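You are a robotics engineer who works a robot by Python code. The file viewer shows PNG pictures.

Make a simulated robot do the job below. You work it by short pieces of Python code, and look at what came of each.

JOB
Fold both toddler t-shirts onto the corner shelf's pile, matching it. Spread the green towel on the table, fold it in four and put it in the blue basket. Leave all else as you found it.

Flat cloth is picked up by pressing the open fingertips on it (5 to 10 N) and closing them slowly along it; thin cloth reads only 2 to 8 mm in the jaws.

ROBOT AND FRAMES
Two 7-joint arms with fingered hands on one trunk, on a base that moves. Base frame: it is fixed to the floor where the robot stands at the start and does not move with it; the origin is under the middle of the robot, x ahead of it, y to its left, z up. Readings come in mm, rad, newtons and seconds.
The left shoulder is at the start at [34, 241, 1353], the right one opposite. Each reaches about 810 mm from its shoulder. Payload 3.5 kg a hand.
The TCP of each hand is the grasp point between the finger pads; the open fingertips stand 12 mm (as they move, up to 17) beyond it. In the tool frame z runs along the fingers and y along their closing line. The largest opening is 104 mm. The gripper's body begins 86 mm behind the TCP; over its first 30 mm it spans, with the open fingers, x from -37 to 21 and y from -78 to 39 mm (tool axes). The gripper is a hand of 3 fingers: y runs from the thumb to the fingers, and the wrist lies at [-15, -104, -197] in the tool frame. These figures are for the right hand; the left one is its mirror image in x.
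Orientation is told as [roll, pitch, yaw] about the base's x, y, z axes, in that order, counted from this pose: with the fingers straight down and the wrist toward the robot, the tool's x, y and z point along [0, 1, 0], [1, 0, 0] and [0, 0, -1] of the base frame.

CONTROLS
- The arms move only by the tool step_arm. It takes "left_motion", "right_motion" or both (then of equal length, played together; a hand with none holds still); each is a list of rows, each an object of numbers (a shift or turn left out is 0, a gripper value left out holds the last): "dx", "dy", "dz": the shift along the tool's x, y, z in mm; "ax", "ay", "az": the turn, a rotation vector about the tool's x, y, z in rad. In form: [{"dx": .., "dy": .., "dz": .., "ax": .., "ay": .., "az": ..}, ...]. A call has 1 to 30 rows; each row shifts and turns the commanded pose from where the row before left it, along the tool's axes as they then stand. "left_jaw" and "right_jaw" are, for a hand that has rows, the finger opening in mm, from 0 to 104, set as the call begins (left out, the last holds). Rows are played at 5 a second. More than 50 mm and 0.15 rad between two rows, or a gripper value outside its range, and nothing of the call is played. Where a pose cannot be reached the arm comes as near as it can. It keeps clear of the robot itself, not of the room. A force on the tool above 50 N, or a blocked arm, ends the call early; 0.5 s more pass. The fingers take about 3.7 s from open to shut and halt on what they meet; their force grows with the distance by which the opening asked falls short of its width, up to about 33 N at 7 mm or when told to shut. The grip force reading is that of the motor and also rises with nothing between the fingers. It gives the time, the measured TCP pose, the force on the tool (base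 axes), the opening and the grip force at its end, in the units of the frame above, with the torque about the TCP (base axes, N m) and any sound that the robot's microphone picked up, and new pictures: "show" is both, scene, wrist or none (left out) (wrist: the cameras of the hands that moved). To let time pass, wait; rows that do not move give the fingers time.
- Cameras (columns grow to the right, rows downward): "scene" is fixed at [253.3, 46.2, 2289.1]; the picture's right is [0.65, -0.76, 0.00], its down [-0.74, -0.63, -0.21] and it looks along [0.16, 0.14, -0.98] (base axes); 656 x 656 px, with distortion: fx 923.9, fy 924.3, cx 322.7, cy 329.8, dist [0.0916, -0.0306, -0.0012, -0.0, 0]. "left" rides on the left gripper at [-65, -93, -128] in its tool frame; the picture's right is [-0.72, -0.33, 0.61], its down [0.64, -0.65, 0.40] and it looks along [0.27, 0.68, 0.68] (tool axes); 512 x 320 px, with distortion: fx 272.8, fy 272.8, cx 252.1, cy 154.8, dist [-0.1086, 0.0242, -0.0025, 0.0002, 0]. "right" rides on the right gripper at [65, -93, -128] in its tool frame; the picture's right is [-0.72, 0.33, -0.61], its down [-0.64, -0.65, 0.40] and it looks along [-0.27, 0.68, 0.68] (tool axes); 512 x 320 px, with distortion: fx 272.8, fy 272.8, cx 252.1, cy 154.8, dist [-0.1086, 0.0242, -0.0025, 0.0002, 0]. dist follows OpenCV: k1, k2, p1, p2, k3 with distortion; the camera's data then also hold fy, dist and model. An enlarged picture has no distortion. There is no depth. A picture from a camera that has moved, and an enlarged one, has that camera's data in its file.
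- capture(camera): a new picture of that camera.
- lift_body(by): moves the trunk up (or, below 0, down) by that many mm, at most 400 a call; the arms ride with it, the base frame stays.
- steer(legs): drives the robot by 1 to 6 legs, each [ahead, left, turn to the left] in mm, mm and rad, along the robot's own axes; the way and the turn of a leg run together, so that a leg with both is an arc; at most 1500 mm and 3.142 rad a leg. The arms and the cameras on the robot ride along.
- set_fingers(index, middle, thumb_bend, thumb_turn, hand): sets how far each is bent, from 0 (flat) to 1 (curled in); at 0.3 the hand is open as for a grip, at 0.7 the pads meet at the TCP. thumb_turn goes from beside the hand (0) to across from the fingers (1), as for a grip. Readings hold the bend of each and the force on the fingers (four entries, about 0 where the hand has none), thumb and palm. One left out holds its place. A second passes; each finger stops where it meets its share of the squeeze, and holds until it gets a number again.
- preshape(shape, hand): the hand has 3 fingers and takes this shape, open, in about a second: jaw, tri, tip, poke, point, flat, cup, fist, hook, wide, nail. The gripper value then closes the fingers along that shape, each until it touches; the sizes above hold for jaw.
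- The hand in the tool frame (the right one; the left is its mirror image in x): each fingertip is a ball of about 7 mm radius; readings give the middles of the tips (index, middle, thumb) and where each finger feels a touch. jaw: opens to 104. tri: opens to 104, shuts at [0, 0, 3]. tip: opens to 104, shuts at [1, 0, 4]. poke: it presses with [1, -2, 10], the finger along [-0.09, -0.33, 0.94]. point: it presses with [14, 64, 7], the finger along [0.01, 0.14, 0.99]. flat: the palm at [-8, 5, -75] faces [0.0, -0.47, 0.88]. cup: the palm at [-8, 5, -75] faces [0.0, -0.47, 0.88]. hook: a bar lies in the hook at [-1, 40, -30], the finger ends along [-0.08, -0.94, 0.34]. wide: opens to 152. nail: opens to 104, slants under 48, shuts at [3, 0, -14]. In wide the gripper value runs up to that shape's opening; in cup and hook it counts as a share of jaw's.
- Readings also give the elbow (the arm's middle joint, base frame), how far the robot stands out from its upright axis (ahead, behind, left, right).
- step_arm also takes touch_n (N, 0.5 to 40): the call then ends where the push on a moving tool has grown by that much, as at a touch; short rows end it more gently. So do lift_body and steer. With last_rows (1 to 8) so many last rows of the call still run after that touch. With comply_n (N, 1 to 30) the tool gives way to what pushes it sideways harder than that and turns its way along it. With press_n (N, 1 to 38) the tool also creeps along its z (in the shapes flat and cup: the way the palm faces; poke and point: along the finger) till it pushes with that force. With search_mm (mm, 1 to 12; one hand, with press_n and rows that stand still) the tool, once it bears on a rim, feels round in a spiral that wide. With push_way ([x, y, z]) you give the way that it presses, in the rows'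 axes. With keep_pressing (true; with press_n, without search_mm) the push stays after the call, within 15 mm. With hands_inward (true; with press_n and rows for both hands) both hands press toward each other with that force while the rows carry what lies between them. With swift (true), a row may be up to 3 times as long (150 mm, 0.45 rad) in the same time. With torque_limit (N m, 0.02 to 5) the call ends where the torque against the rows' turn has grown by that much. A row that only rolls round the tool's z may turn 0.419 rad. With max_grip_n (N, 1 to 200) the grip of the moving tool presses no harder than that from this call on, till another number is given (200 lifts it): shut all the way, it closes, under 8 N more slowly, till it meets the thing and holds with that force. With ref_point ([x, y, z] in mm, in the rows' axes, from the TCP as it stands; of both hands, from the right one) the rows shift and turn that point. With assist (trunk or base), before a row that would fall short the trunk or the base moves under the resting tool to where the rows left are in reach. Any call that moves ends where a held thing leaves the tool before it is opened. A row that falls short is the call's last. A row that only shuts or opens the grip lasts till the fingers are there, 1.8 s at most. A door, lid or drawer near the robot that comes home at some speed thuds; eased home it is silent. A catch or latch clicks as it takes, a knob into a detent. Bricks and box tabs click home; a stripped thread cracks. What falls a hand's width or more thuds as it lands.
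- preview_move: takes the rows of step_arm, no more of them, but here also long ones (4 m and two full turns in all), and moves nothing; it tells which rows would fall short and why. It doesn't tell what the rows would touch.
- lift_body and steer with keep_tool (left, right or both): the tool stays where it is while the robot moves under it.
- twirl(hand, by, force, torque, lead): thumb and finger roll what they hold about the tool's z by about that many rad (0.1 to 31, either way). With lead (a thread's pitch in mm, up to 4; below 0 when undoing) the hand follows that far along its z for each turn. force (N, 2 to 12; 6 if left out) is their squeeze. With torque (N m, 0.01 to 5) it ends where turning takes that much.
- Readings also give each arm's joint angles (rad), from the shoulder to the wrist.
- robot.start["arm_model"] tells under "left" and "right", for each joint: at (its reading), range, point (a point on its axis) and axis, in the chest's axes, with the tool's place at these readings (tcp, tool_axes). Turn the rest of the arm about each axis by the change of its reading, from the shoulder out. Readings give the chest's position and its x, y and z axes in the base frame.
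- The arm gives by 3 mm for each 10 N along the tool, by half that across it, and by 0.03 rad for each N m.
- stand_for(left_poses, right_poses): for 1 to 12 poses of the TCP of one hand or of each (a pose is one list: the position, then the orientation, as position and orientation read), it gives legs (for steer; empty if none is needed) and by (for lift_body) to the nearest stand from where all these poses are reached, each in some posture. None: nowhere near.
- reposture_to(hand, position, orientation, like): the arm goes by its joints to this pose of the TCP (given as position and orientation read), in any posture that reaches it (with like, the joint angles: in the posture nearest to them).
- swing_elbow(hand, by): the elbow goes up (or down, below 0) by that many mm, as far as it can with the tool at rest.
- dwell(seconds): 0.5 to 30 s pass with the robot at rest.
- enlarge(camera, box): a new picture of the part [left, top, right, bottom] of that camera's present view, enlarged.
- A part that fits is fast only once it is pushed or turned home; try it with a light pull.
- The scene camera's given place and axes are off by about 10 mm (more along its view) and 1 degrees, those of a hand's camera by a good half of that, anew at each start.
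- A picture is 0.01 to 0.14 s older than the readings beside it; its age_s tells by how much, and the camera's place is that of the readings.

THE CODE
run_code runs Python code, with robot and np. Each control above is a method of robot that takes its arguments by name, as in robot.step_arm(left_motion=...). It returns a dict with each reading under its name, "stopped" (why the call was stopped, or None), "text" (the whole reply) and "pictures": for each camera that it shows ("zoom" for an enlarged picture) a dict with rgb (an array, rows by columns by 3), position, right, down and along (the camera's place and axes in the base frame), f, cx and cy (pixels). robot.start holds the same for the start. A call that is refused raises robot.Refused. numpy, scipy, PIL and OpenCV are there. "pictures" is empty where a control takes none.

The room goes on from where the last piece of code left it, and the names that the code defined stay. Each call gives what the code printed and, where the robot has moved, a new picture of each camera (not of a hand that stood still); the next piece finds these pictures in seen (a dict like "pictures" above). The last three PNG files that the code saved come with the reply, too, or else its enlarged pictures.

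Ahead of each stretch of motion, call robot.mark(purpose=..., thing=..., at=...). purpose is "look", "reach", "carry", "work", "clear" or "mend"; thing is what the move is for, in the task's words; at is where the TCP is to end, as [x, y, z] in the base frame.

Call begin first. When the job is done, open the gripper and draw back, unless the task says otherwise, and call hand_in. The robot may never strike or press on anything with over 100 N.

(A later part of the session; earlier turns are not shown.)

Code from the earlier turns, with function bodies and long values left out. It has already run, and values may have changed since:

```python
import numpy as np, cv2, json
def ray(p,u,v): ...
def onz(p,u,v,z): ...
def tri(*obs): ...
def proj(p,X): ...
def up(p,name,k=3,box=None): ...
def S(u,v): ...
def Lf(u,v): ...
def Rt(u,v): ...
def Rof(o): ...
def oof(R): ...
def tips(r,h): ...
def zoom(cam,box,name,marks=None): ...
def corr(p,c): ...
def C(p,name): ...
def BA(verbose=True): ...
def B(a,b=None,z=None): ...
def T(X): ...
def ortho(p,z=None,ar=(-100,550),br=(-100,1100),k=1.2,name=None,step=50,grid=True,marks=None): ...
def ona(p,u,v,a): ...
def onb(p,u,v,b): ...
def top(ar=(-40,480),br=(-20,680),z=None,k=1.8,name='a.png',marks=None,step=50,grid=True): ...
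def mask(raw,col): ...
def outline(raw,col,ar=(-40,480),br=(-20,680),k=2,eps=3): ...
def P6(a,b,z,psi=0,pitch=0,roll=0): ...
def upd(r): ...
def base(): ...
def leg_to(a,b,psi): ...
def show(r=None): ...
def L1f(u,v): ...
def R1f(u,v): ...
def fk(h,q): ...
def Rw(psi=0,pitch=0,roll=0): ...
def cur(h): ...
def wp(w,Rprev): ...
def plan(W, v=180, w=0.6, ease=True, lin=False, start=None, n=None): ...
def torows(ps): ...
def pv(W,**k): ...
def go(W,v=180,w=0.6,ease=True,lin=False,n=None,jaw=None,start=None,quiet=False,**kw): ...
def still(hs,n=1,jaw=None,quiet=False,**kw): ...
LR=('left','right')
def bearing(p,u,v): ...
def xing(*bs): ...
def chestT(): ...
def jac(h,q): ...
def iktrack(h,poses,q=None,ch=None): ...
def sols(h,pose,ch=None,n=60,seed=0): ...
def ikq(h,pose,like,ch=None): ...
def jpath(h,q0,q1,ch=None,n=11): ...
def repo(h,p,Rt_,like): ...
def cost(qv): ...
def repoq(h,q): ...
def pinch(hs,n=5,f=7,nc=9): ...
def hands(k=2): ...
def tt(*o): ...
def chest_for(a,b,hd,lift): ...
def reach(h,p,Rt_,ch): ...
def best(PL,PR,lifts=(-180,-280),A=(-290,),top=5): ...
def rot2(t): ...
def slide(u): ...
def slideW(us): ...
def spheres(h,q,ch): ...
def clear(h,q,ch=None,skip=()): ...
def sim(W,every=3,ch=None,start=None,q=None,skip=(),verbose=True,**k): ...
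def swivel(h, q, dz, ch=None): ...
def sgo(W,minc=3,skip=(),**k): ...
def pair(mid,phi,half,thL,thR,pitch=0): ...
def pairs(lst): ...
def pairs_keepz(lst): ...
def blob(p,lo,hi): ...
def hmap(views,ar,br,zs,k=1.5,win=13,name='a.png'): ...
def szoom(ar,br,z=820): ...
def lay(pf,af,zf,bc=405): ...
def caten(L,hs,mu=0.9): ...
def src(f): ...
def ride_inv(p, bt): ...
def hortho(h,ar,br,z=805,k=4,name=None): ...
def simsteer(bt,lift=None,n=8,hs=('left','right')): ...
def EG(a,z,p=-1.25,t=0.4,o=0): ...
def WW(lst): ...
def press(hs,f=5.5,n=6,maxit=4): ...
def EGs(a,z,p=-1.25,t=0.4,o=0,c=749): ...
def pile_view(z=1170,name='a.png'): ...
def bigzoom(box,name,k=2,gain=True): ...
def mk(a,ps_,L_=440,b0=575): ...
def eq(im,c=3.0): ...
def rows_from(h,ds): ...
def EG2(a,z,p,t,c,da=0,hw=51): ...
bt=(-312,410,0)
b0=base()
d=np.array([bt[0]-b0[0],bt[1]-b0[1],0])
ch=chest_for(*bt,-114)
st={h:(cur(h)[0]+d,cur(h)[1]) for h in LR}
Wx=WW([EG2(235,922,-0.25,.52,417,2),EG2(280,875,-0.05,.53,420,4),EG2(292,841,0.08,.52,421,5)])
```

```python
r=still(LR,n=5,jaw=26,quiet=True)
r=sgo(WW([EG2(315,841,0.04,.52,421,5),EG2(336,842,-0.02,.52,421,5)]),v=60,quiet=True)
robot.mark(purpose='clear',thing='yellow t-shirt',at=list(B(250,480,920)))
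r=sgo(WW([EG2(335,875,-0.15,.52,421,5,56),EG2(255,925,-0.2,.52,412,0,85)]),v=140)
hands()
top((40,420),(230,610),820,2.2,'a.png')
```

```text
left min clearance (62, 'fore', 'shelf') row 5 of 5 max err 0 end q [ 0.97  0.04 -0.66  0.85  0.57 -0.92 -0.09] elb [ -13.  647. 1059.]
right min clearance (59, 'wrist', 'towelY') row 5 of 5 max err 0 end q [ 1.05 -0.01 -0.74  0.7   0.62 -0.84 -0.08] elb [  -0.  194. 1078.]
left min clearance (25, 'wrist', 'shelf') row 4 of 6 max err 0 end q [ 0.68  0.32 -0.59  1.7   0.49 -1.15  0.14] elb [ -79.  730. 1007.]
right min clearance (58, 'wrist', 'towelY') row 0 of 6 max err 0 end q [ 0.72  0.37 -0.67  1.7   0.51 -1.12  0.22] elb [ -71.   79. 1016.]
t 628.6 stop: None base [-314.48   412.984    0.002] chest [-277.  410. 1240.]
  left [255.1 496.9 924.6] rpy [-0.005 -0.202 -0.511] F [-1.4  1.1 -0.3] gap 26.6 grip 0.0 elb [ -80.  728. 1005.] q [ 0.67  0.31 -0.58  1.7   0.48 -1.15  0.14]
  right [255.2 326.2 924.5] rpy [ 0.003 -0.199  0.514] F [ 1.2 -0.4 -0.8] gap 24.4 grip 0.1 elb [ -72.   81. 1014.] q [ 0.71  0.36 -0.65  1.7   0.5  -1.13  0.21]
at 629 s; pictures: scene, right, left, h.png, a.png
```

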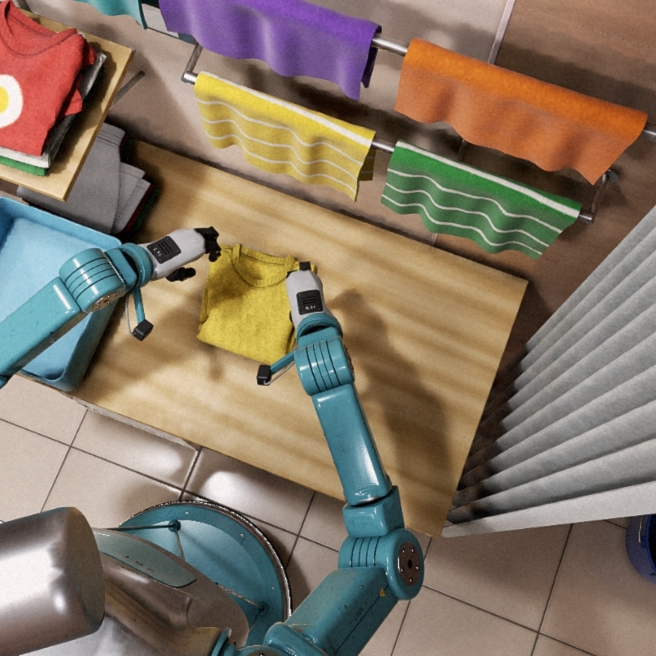

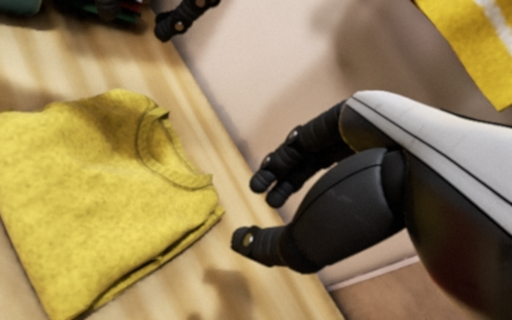

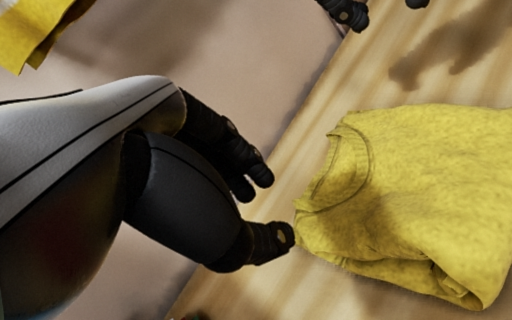

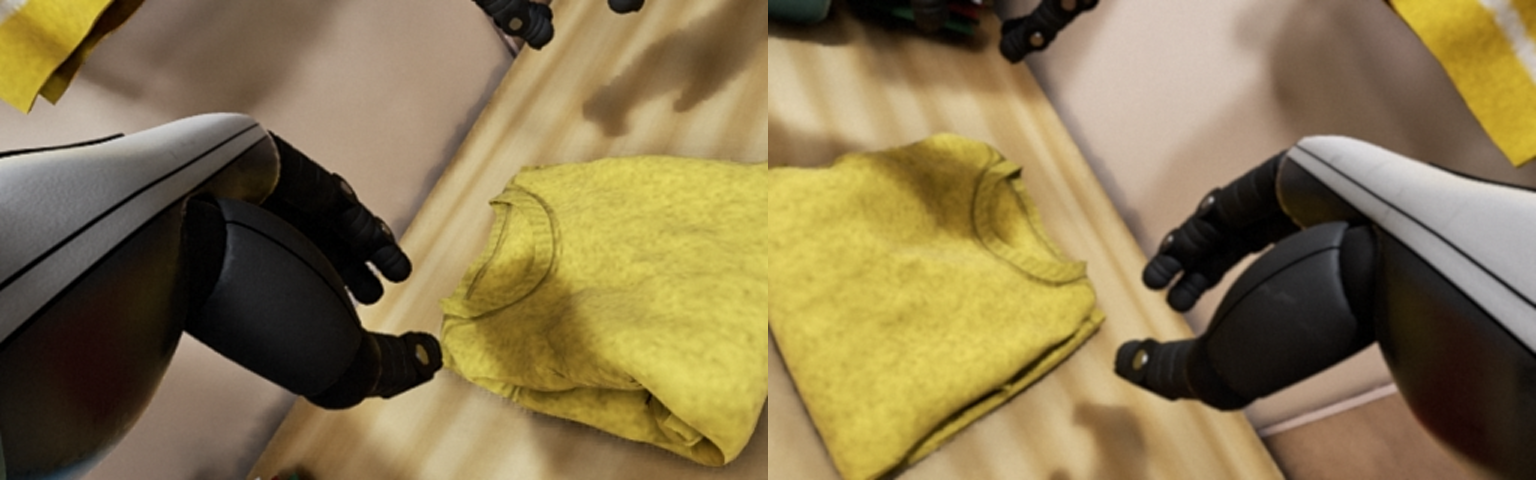

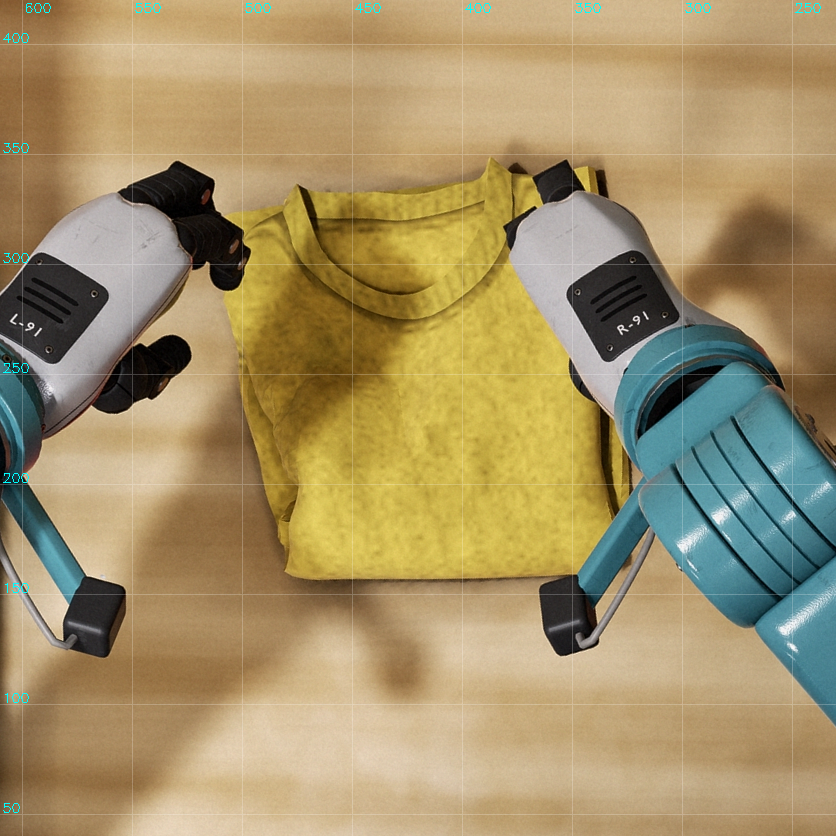

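```python
robot.mark(purpose='reach',thing='yellow t-shirt',at=list(B(228,459,830)))
r=sgo(WW([EG2(232,885,-0.05,.49,409,0,58),EG2(228,845,0,.48,408,0,51)]),v=130,jaw=50,quiet=True)
r=press(LR)
show()
hands()
```

```text
left min clearance (41, 'fore', 'basket') row 5 of 5 max err 0 end q [ 0.66  0.18 -0.7   1.5   0.35 -1.2   0.22] elb [-79. 686. 995.]
right min clearance (98, 'fing', 'towelY') row 0 of 5 max err 0 end q [ 0.69  0.23 -0.76  1.51  0.4  -1.18  0.27] elb [ -73.  121. 1002.]
pressed [(820.8, 3.0), (819.4, 4.7)]
t 636.3 stop: None base [-314.48   412.984    0.002] chest [-278.  410. 1240.]
  left [227.1 459.  820.8] rpy [-0.002  0.    -0.488] F [0.4 1.1 3. ] gap 49.8 grip 0.1 elb [-77. 694. 999.] q [ 0.68  0.21 -0.78  1.44  0.39 -1.1   0.26]
  right [228.3 357.5 819.4] rpy [-0.004 -0.011  0.487] F [-0.6  0.   4.7] gap 50.4 grip 0.0 elb [-78. 121. 999.] q [ 0.68  0.23 -0.78  1.45  0.39 -1.08  0.27]
at 636 s; pictures: scene, right, left, h.png
```

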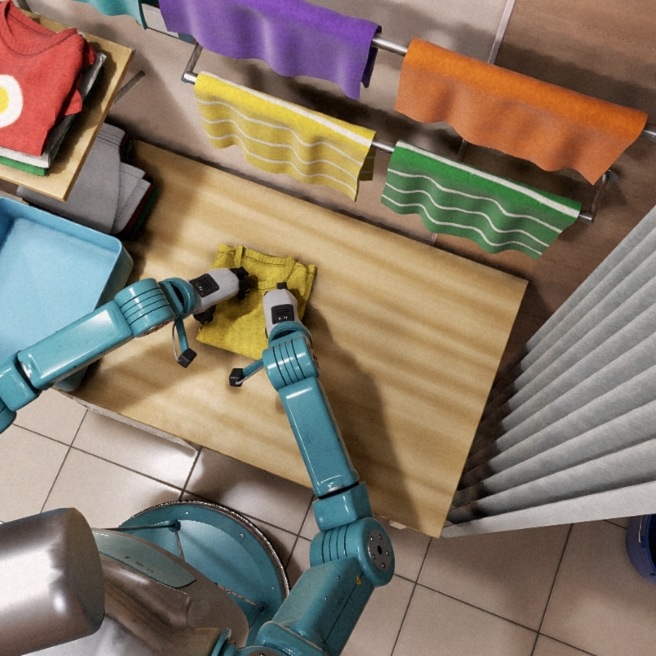

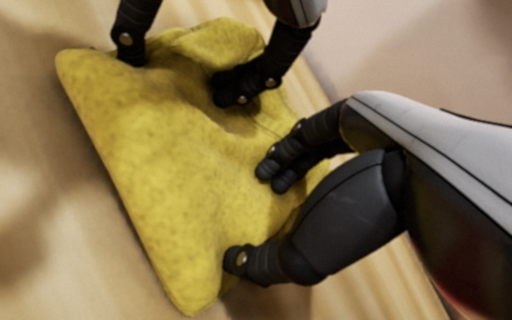

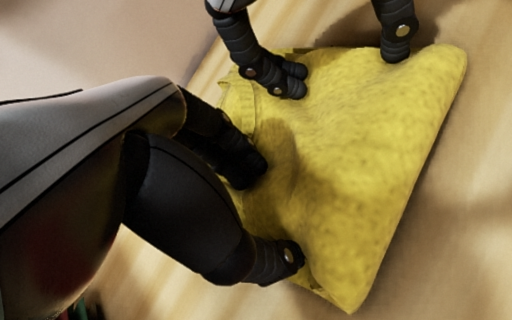

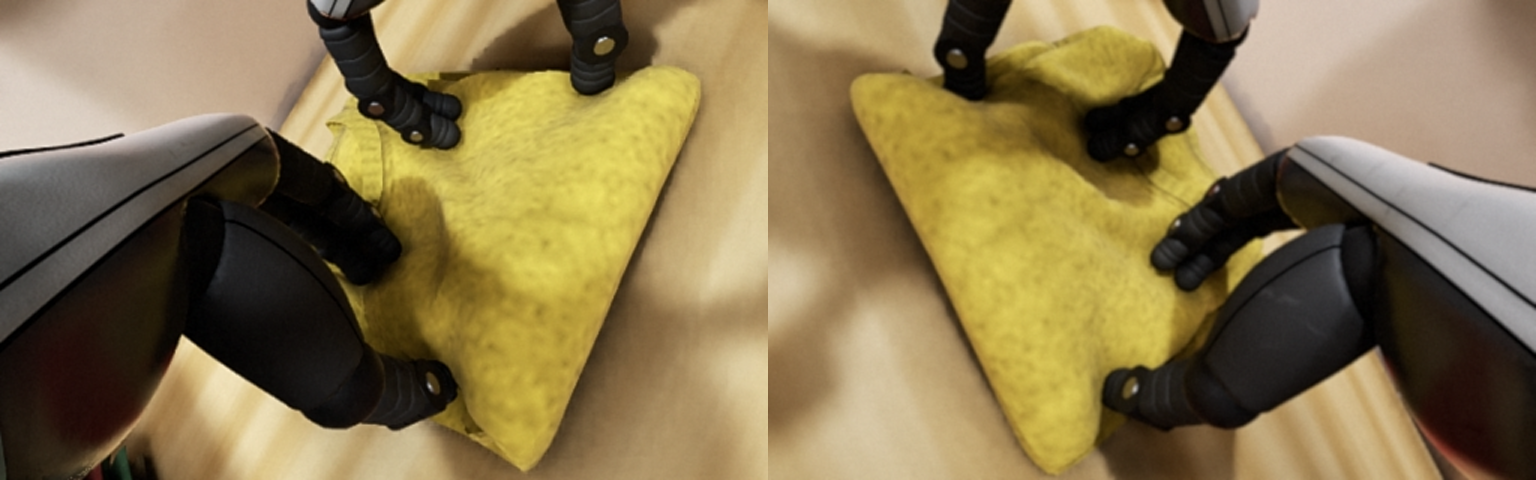

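```python
robot.mark(purpose='carry',thing='yellow t-shirt',at=list(B(38,459,820)))
def slide(d,n,f=5.5):
    r=upd(robot.step_arm(**{h+'_motion':rows_from(h,[np.array(d)/n]*n) for h in LR},press_n=f)); show(); return r
r=slide((-60,0,0),6)
hands()
top((-40,400),(230,610),815,2.2,'a.png')
```

```text
t 638.1 stop: None base [-314.385  412.951    0.002] chest [-277.  410. 1240.]
  left [168.8 458.  816.7] rpy [ 0.    -0.005 -0.488] F [ 2.2 -0.6  4.3] gap 50.3 grip 0.0 elb [-117.  714.  977.] q [ 0.53  0.28 -0.8   1.69  0.29 -1.17  0.35]
  right [170.7 358.4 818.3] rpy [-0.005 -0.016  0.486] F [3.5 0.6 5.6] gap 40.8 grip 1.3 elb [-115.  101.  979.] q [ 0.53  0.3  -0.8   1.7   0.29 -1.17  0.36]
at 638 s; pictures: scene, right, left, h.png, a.png
```

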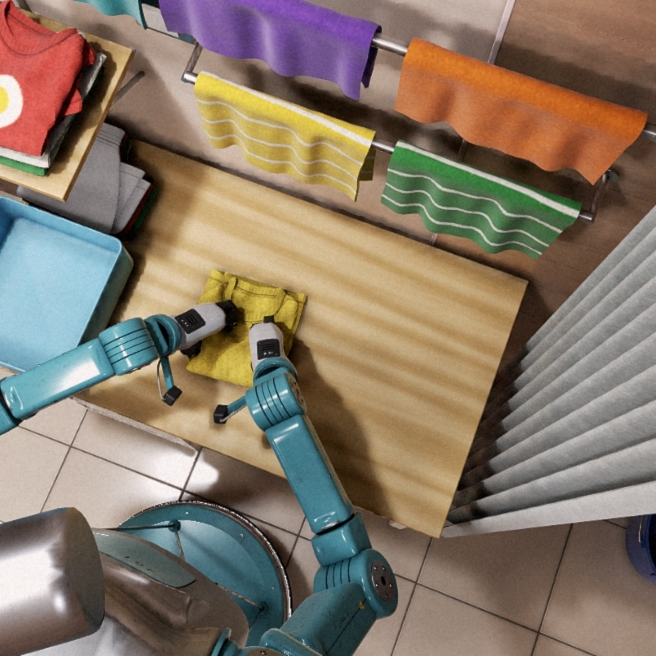

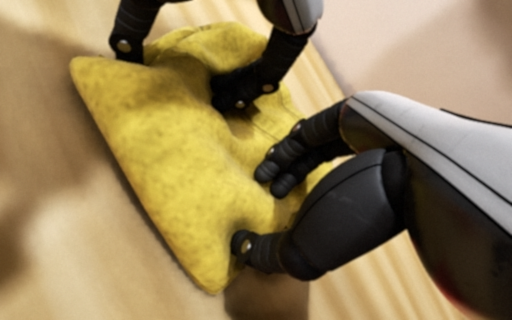

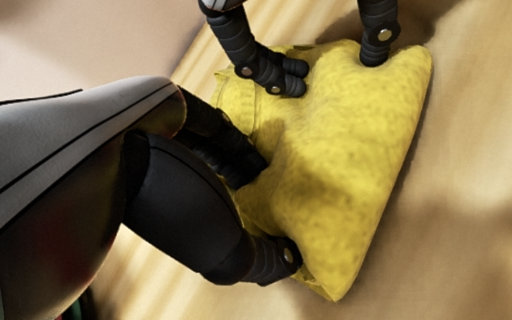

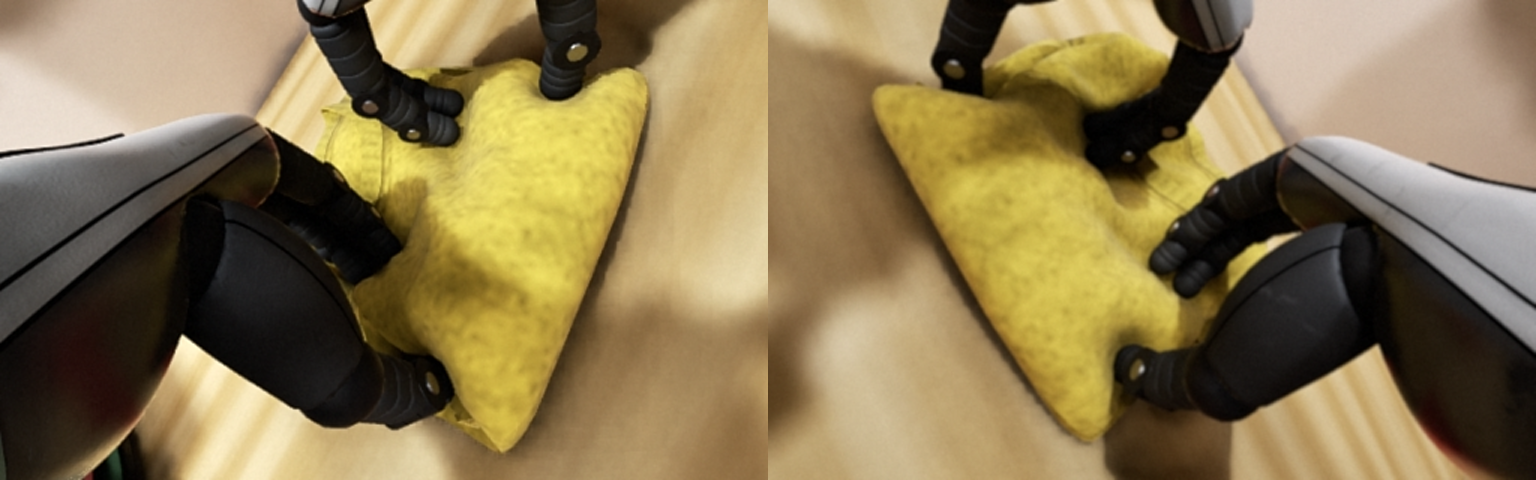

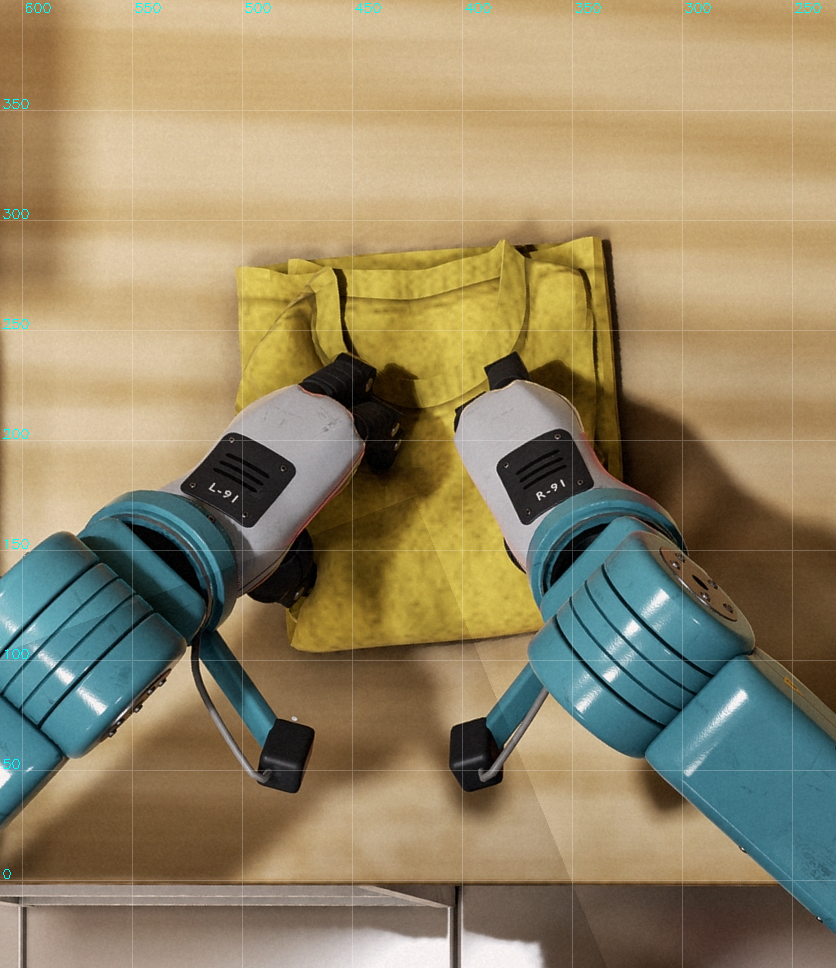

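```python
res=sim({'left':[(36,458,817,-0.49,0,0)],'right':[(29,358,818,0.49,0,0)]},verbose=False)
n=10
r=upd(robot.step_arm(left_motion=rows_from('left',[np.array((-133,0,0))/n]*n),right_motion=rows_from('right',[np.array((-142,0,0))/n]*n),press_n=5.5)); show()
hands()
top((-100,300),(230,610),815,2.2,'a.png')
```

```text
left min clearance (31, 'fore', 'basket') row 0 of 5 max err 0 end q [ 0.23  0.4  -0.88  2.13  0.05 -1.31  0.51] elb [-203.  747.  956.]
right min clearance (84, 'hand', 'table') row 0 of 5 max err 0 end q [ 0.21  0.42 -0.89  2.16  0.04 -1.31  0.53] elb [-207.   67.  957.]
t 640.6 stop: None base [-314.385  412.951    0.002] chest [-277.  410. 1240.]
  left [ 36.2 457.1 816.6] rpy [-0.    -0.009 -0.488] F [1.8 1.4 7.2] gap 50.2 grip 0.1 elb [-207.  745.  954.] q [ 0.21  0.39 -0.87  2.13  0.04 -1.3   0.5 ]
  right [ 28.9 357.6 818.2] rpy [-0.003 -0.016  0.484] F [ 4.5 -0.2  6.3] gap 42.8 grip 0.6 elb [-212.   68.  956.] q [ 0.19  0.42 -0.88  2.16  0.02 -1.3   0.52]
at 642 s; pictures: scene, right, left, h.png, a.png
```

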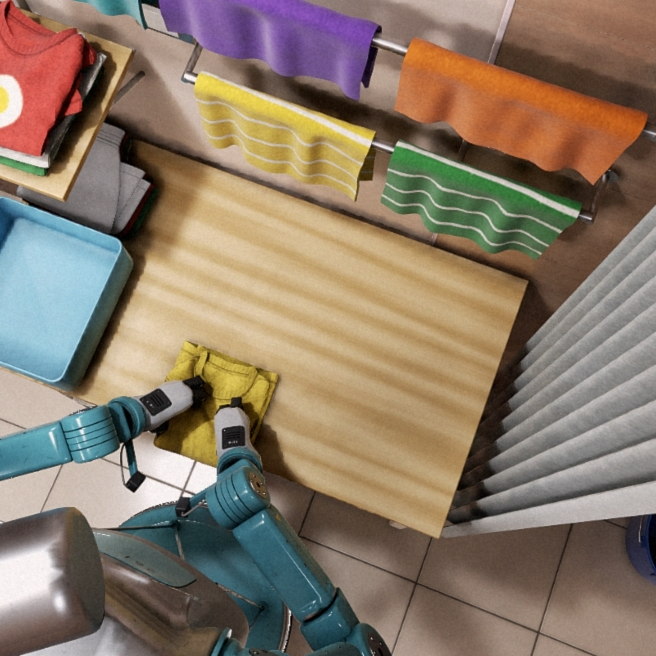

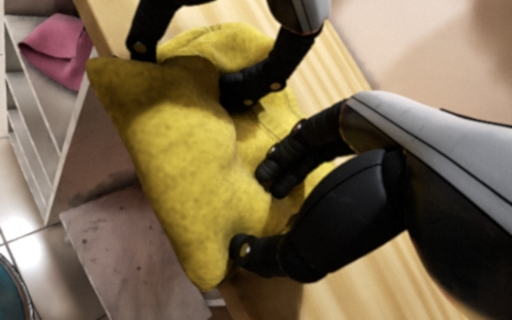

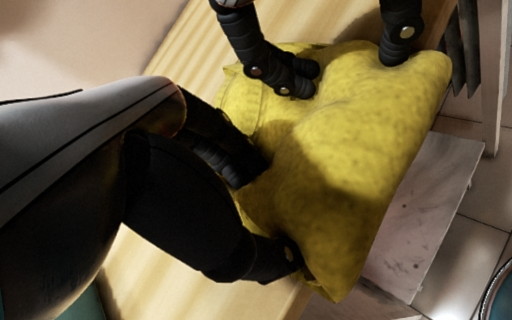

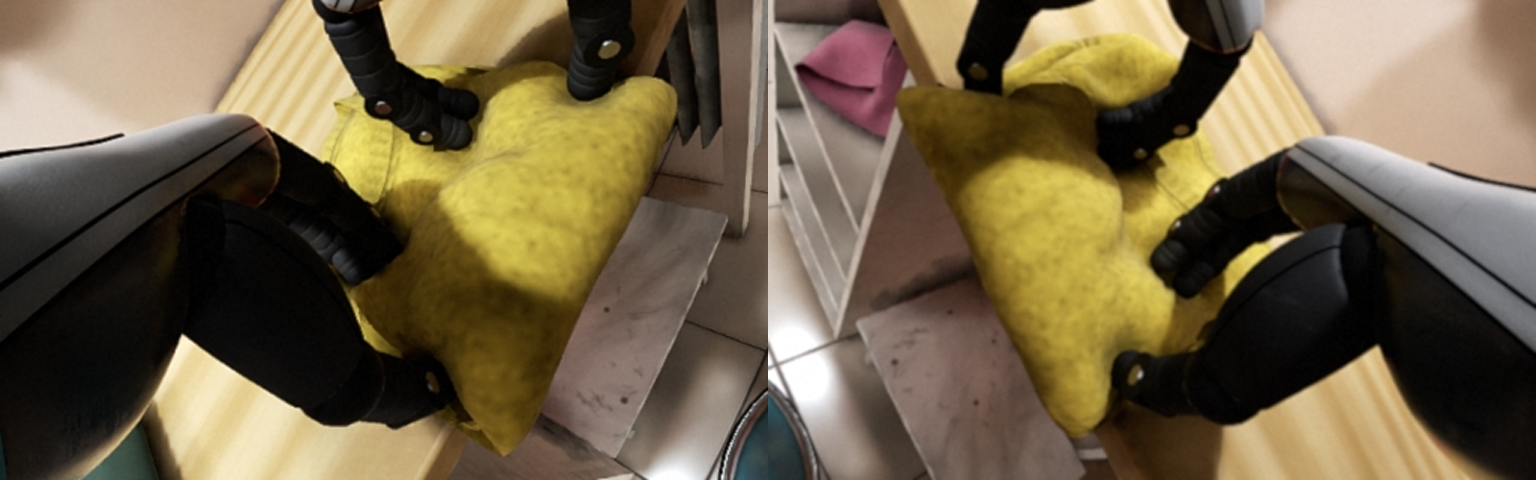

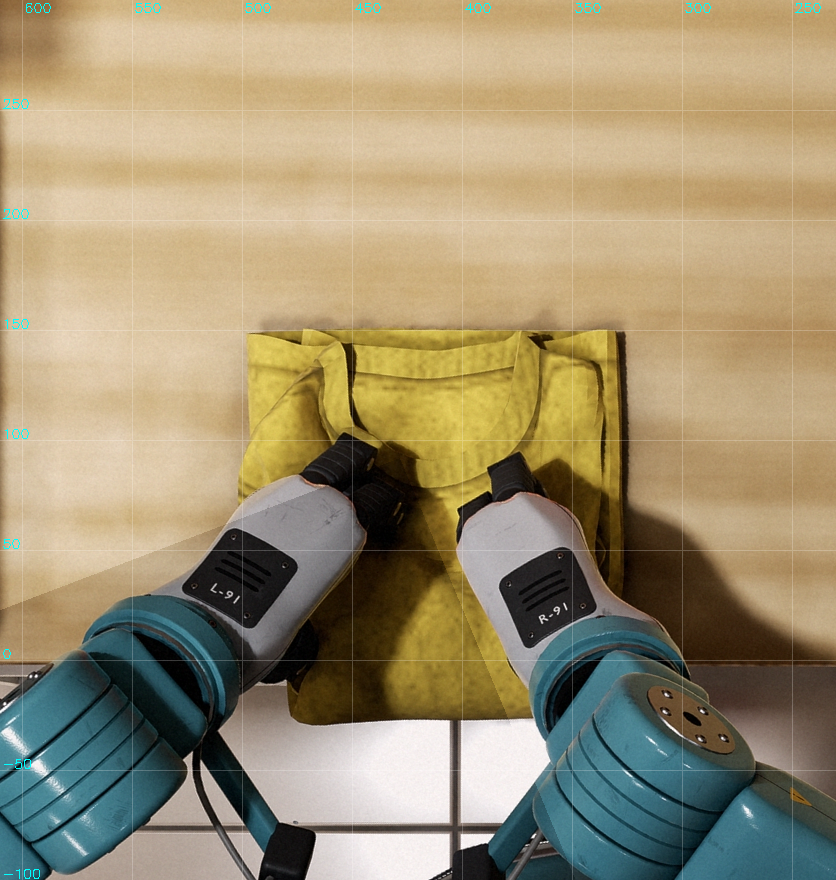

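```python
robot.mark(purpose='reach',thing='yellow t-shirt',at=list(B(-11,457,815)))
bl,br_=457,353
r=sgo(WW([EG(34,850,-0.05,.49,2),EG(42,885,-0.5,.47,10)]),v=130,quiet=True)
bt=(-418,405,0)
r=upd(robot.steer(legs=[leg_to(*bt)])); show()
r=sgo(WW([EG(-62,855,-0.8,.45,8),EG(-58,815,-1.15,.42,5)]),jaw=78)
hands()
top((-100,200),(280,540),820,3,'a.png')
```

```text
left min clearance (79, 'thumb', 'unit') row 0 of 7 max err 0 end q [-0.05  0.55 -0.8   2.33 -0.38 -0.82  0.69] elb [-280.  790.  970.]
right min clearance (84, 'hand', 'table') row 0 of 7 max err 0 end q [-0.08  0.58 -0.77  2.34 -0.37 -0.8   0.7 ] elb [-283.   22.  975.]
t 645.5 stop: None base [-417.666  402.222    0.001] chest [-382.  402. 1240.]
  left [-62.8 458.7 882.5] rpy [ 0.    -0.49  -0.469] F [-3.3 -1.3 -0.7] gap 49.9 grip 0.1 elb [-384.  779.  969.] q [-0.06  0.54 -0.8   2.33 -0.37 -0.83  0.68]
  right [-64.9 334.5 881.4] rpy [ 0.005 -0.489  0.466] F [ 0.9  0.7 -0.2] gap 49.6 grip 0.0 elb [-389.   15.  974.] q [-0.08  0.57 -0.77  2.34 -0.36 -0.8   0.68]
left min clearance (110, 'thumb', 'unit') row 7 of 7 max err 0 end q [-0.4  -0.27  0.05  1.54 -0.85  0.9   0.52] elb [-478.  562.  970.]
right min clearance (115, 'hand', 'table') row 7 of 7 max err 0 end q [-0.4  -0.28  0.04  1.53 -0.84  0.89  0.5 ] elb [-478.  244.  970.]
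t 649.4 stop: None base [-418.204  402.197    0.001] chest [-382.  402. 1240.]
  left [-58.3 462.3 814.7] rpy [ 0.007 -1.15  -0.431] F [-7.7 -3.3 -0.9] gap 78.2 grip 0.1 elb [-451.  697.  953.] q [-0.28  0.23 -0.53  1.54  0.22  0.72 -0.22]
  right [-58.3 348.  814.9] rpy [ 0.009 -1.148  0.416] F [-0.2  0.5  1.2] gap 74.2 grip 0.1 elb [-448.  108.  952.] q [-0.27  0.22 -0.56  1.54  0.25  0.72 -0.25]
at 649 s; pictures: scene, right, left, h.png, a.png
```

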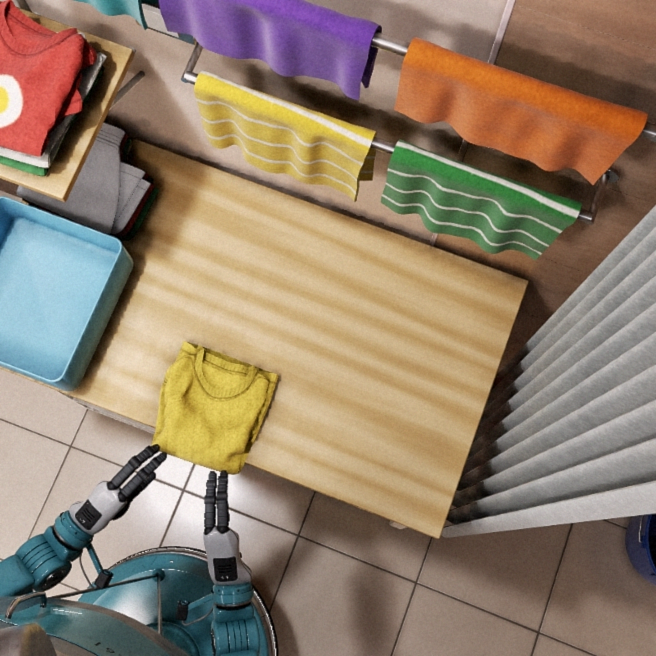

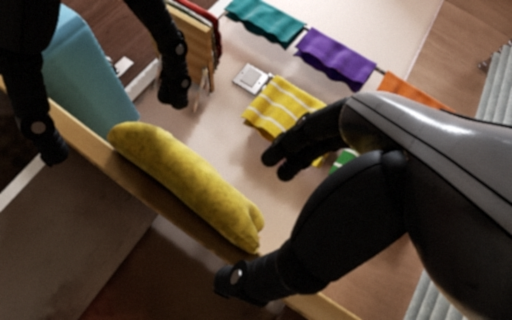

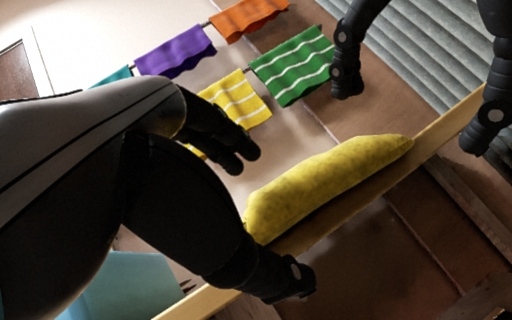

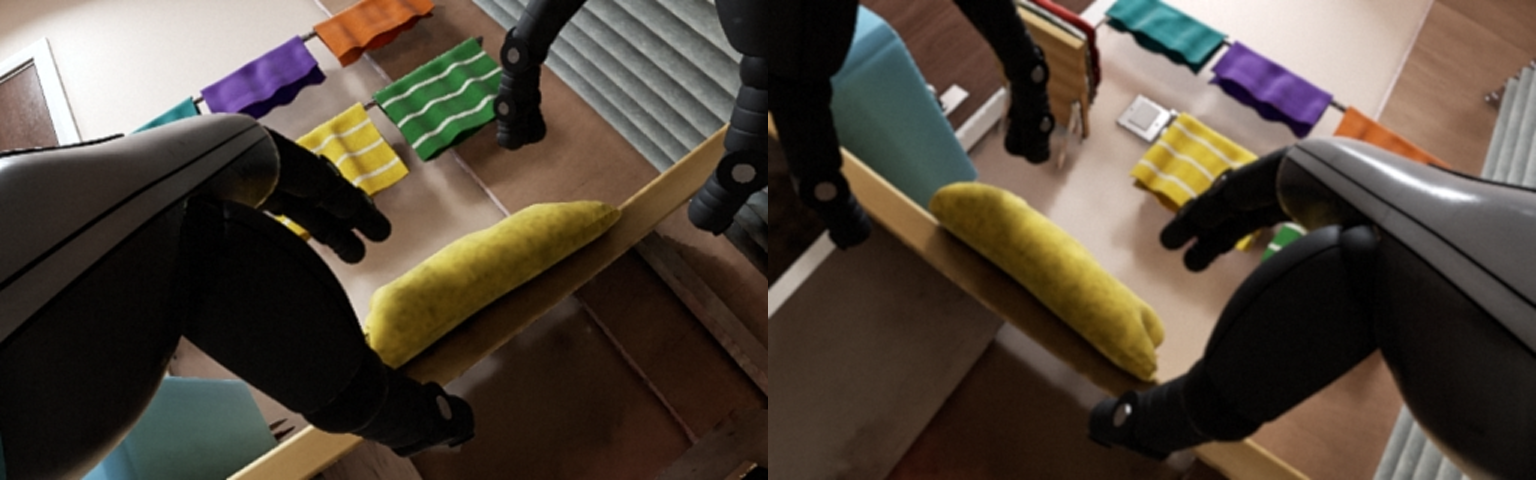

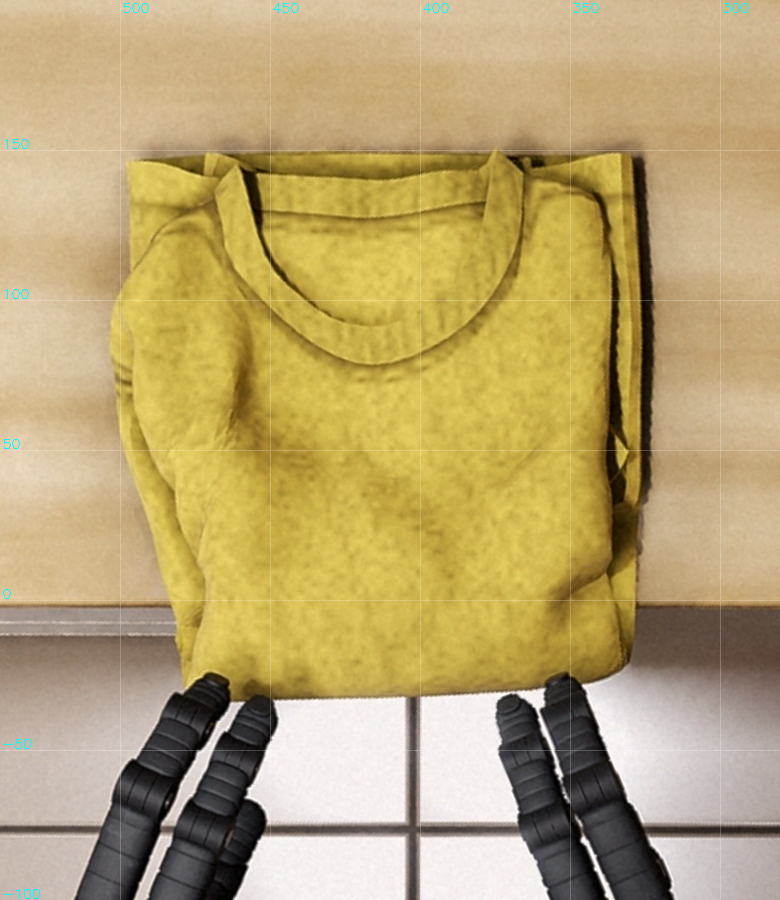

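```python
bl,br_=455,353
r=sgo(WW([EG(-25,810,t=.42,o=2),EG(-3,812,t=.42)]),v=80,skip=('table',),quiet=True)
for h in LR: print(h,np.array([T(x) for x in tips(r,h)]).round(0))
r=sgo(WW([EG(-10,815,t=.42)]),n=15,ease=False,jaw=0,skip=('table',))
for h in LR: print(h,r[h+'_fingertips'],np.array([T(x) for x in tips(r,h)]).round(0))
hands()
top((-100,200),(280,540),820,3,'a.png')
```

```text
left min clearance (55, 'thumb', 'unit') row 5 of 5 max err 0 end q [-0.08  0.16 -0.56  1.29  0.21  0.85 -0.15] elb [-392.  677.  938.]
right min clearance (170, 'thumb', 'unit') row 5 of 5 max err 0 end q [-0.07  0.17 -0.58  1.29  0.24  0.86 -0.18] elb [-390.  127.  938.]
left [[ 12. 443. 854.]
 [ 19. 458. 854.]
 [-14. 460. 766.]]
right [[ 11. 367. 853.]
 [ 18. 350. 855.]
 [-15. 348. 766.]]
left min clearance (55, 'thumb', 'unit') row 0 of 15 max err 0 end q [-0.11  0.17 -0.55  1.32  0.21  0.85 -0.16] elb [-400.  678.  939.]
right min clearance (170, 'thumb', 'unit') row 0 of 15 max err 0 end q [-0.1   0.17 -0.57  1.32  0.24  0.85 -0.18] elb [-397.  125.  939.]
t 657.7 stop: None base [-418.204  402.197    0.001] chest [-382.  402. 1240.]
  left [ -9.3 454.7 818.3] rpy [ 0.023 -1.262 -0.436] F [-6.6 -4.7  3.8] gap 0.0 grip 33.1 elb [-400.  677.  939.] q [-0.1   0.16 -0.55  1.33  0.2   0.86 -0.17]
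  right [-10.1 353.4 816.2] rpy [-0.003 -1.251  0.424] F [0.5 0.7 3.1] gap 0.0 grip 18.9 elb [-398.  125.  939.] q [-0.1   0.17 -0.57  1.33  0.24  0.84 -0.18]
left [[-5.4, 1.1, 3.6], [11.2, 0.7, 4.8], [-1.7, -17.5, 3.4]] [[ -8. 448. 818.]
 [ -0. 463. 818.]
 [-12. 454. 801.]]
right [[6.4, -0.3, 3.5], [-10.9, -1.3, 3.7], [1.6, -16.2, 2.6]] [[-10. 361. 815.]
 [ -3. 345. 814.]
 [-13. 354. 800.]]
at 658 s; pictures: scene, right, left, h.png, a.png
```

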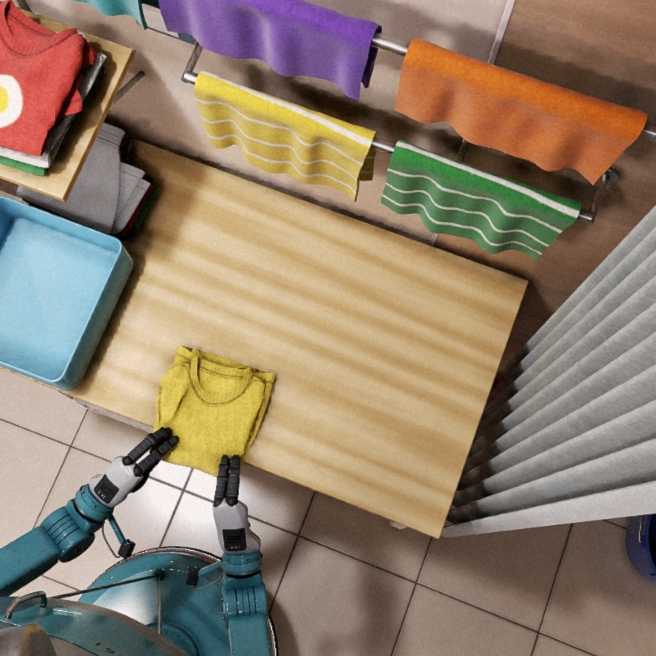

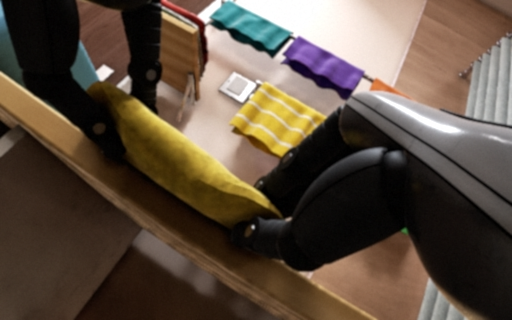

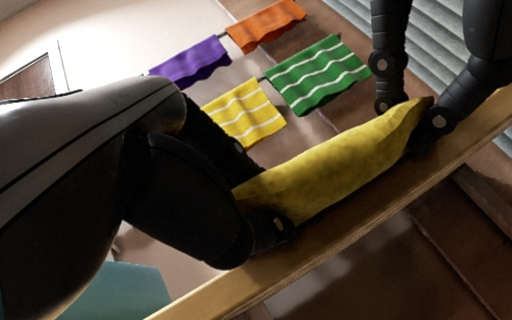

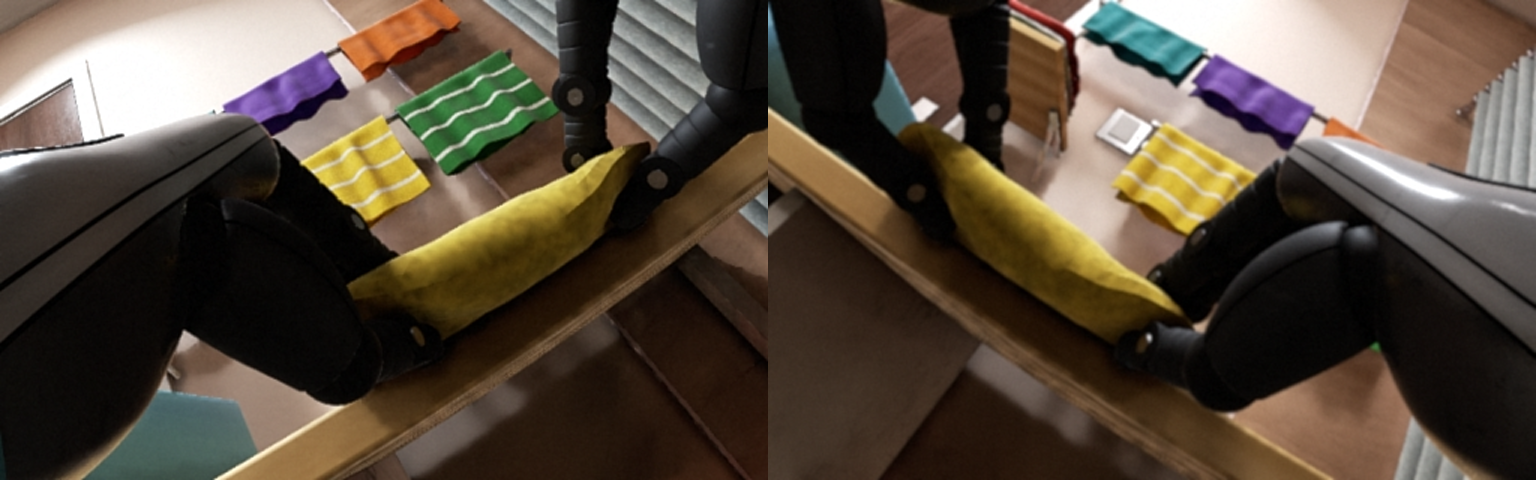

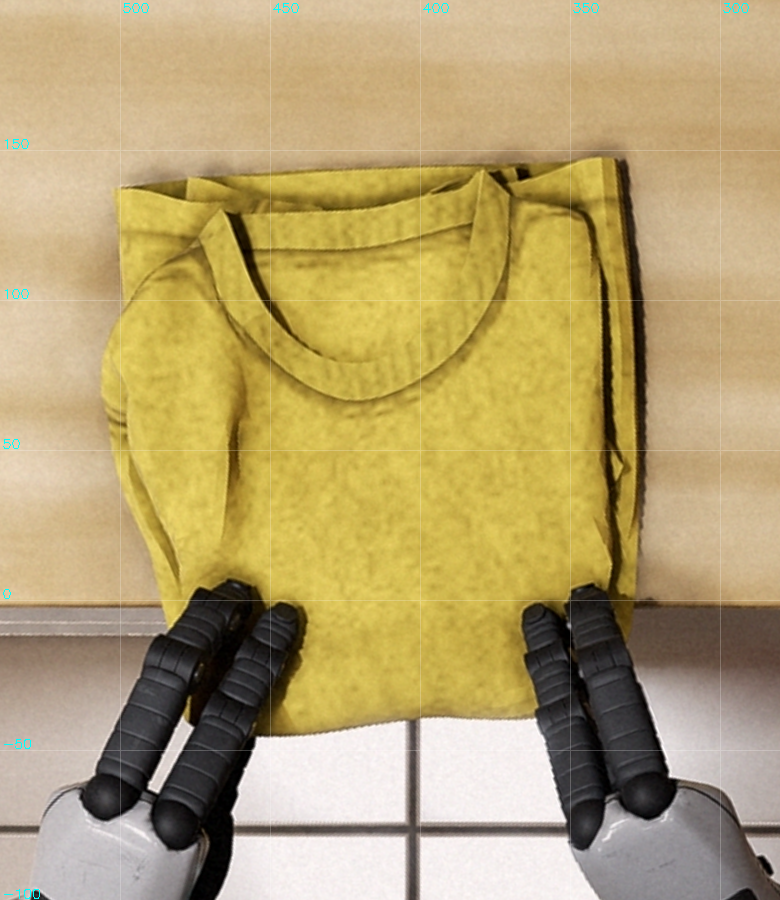

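```python
robot.mark(purpose='carry',thing='yellow t-shirt',at=list(B(273,802,1240)))
r=sgo(WW([EG(10,870,-1.2,.42),EG(70,950,-1.2,.42),EG(110,1030,-1.25,.42)]),v=140,skip=('table',))
hands()
print(r['left_fingertips'],r['right_fingertips'])
```

```text
left min clearance (62, 'thumb', 'unit') row 0 of 10 max err 0 end q [ 0.1   0.12 -0.39  1.93  0.3   0.02 -0.18] elb [-336.  668.  937.]
right min clearance (173, 'thumb', 'unit') row 0 of 10 max err 0 end q [ 0.1   0.11 -0.39  1.92  0.33  0.02 -0.23] elb [-336.  139.  937.]
t 661.1 stop: None base [-418.204  402.197    0.001] chest [-382.  402. 1240.]
  left [ 111.6  455.  1025.9] rpy [-0.014 -1.243 -0.412] F [-7.6 -4.2 -2.4] gap 0.0 grip 32.6 elb [-334.  670.  937.] q [ 0.1   0.13 -0.39  1.92  0.29  0.02 -0.16]
  right [ 109.8  352.5 1029.5] rpy [-0.005 -1.25   0.421] F [0.3 0.2 0.2] gap 0.0 grip 15.1 elb [-337.  140.  936.] q [ 0.1   0.11 -0.39  1.92  0.32  0.02 -0.22]
[[-5.4, 1.1, 3.6], [11.4, 0.3, 4.4], [-1.7, -17.5, 3.4]] [[5.3, 0.4, 3.7], [-12.5, 0.6, 3.8], [0.8, -17.9, 2.9]]
at 661 s; pictures: scene, right, left, h.png
```

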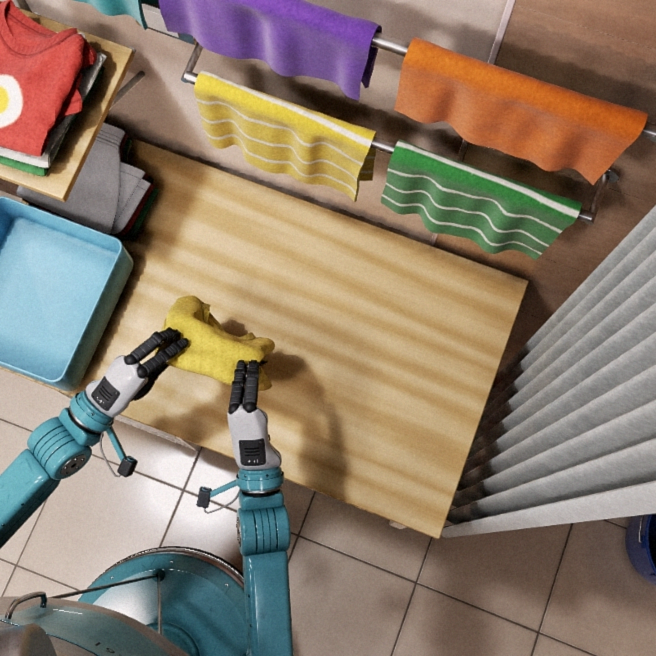

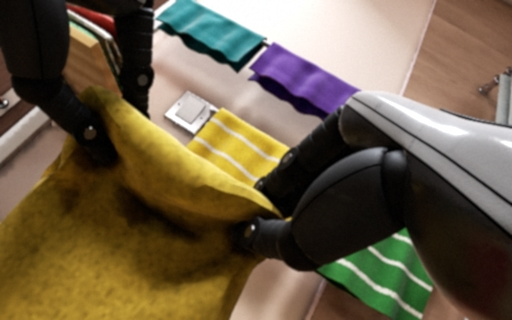

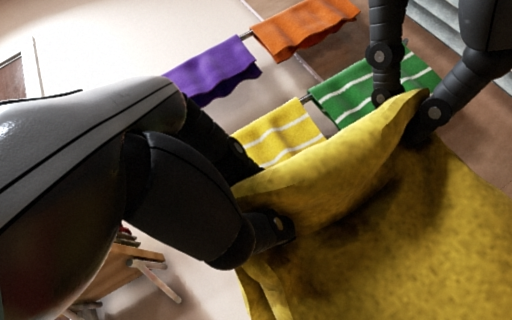

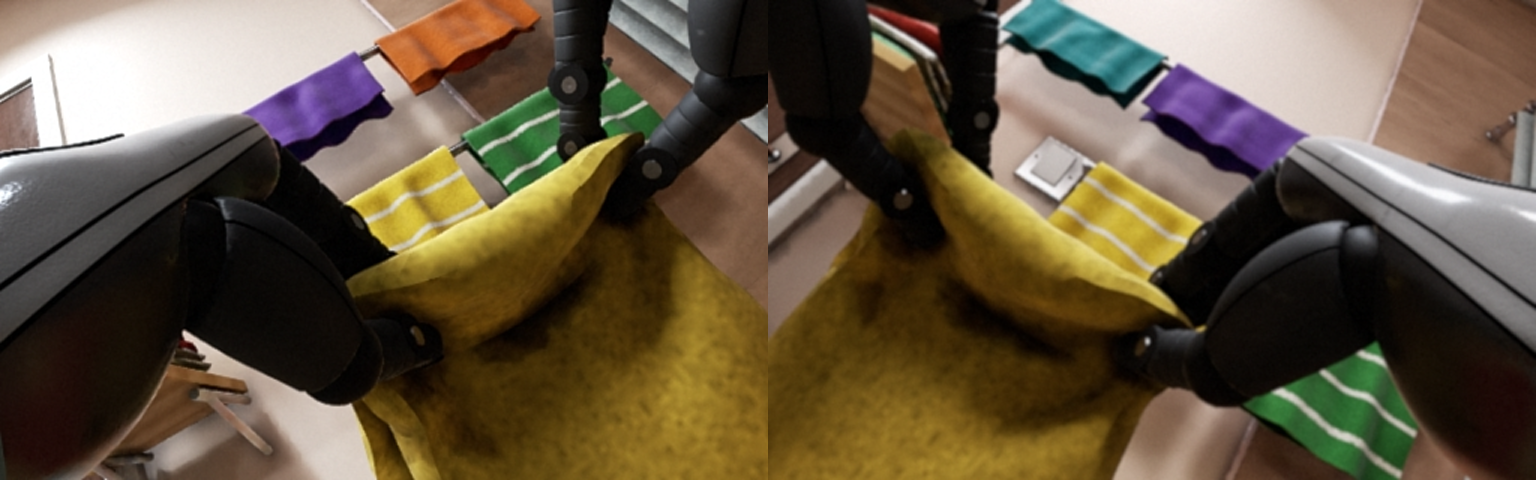

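```python
r=upd(robot.lift_body(by=298)); show()
hands()
pile_view(1205,'a.png')
bigzoom([130,230,290,390],'b.png',1.3)
```

```text
t 666.7 stop: None base [-418.204  402.197    0.001] chest [-417.  402. 1538.]
  left [ 111.2  454.7 1322.6] rpy [-0.014 -1.241 -0.411] F [-8.5 -4.8 -2.6] gap 0.0 grip 33.1 elb [-337.  668. 1242.] q [ 0.12  0.12 -0.39  1.78  0.16  0.05  0.  ]
  right [ 109.8  352.9 1326.6] rpy [-0.007 -1.248  0.423] F [ 0.3  0.5 -0.3] gap 0.0 grip 15.1 elb [-338.  141. 1241.] q [ 0.11  0.1  -0.39  1.79  0.24  0.04 -0.11]
at 667 s; pictures: scene, right, left, h.png, a.png, b.png
```

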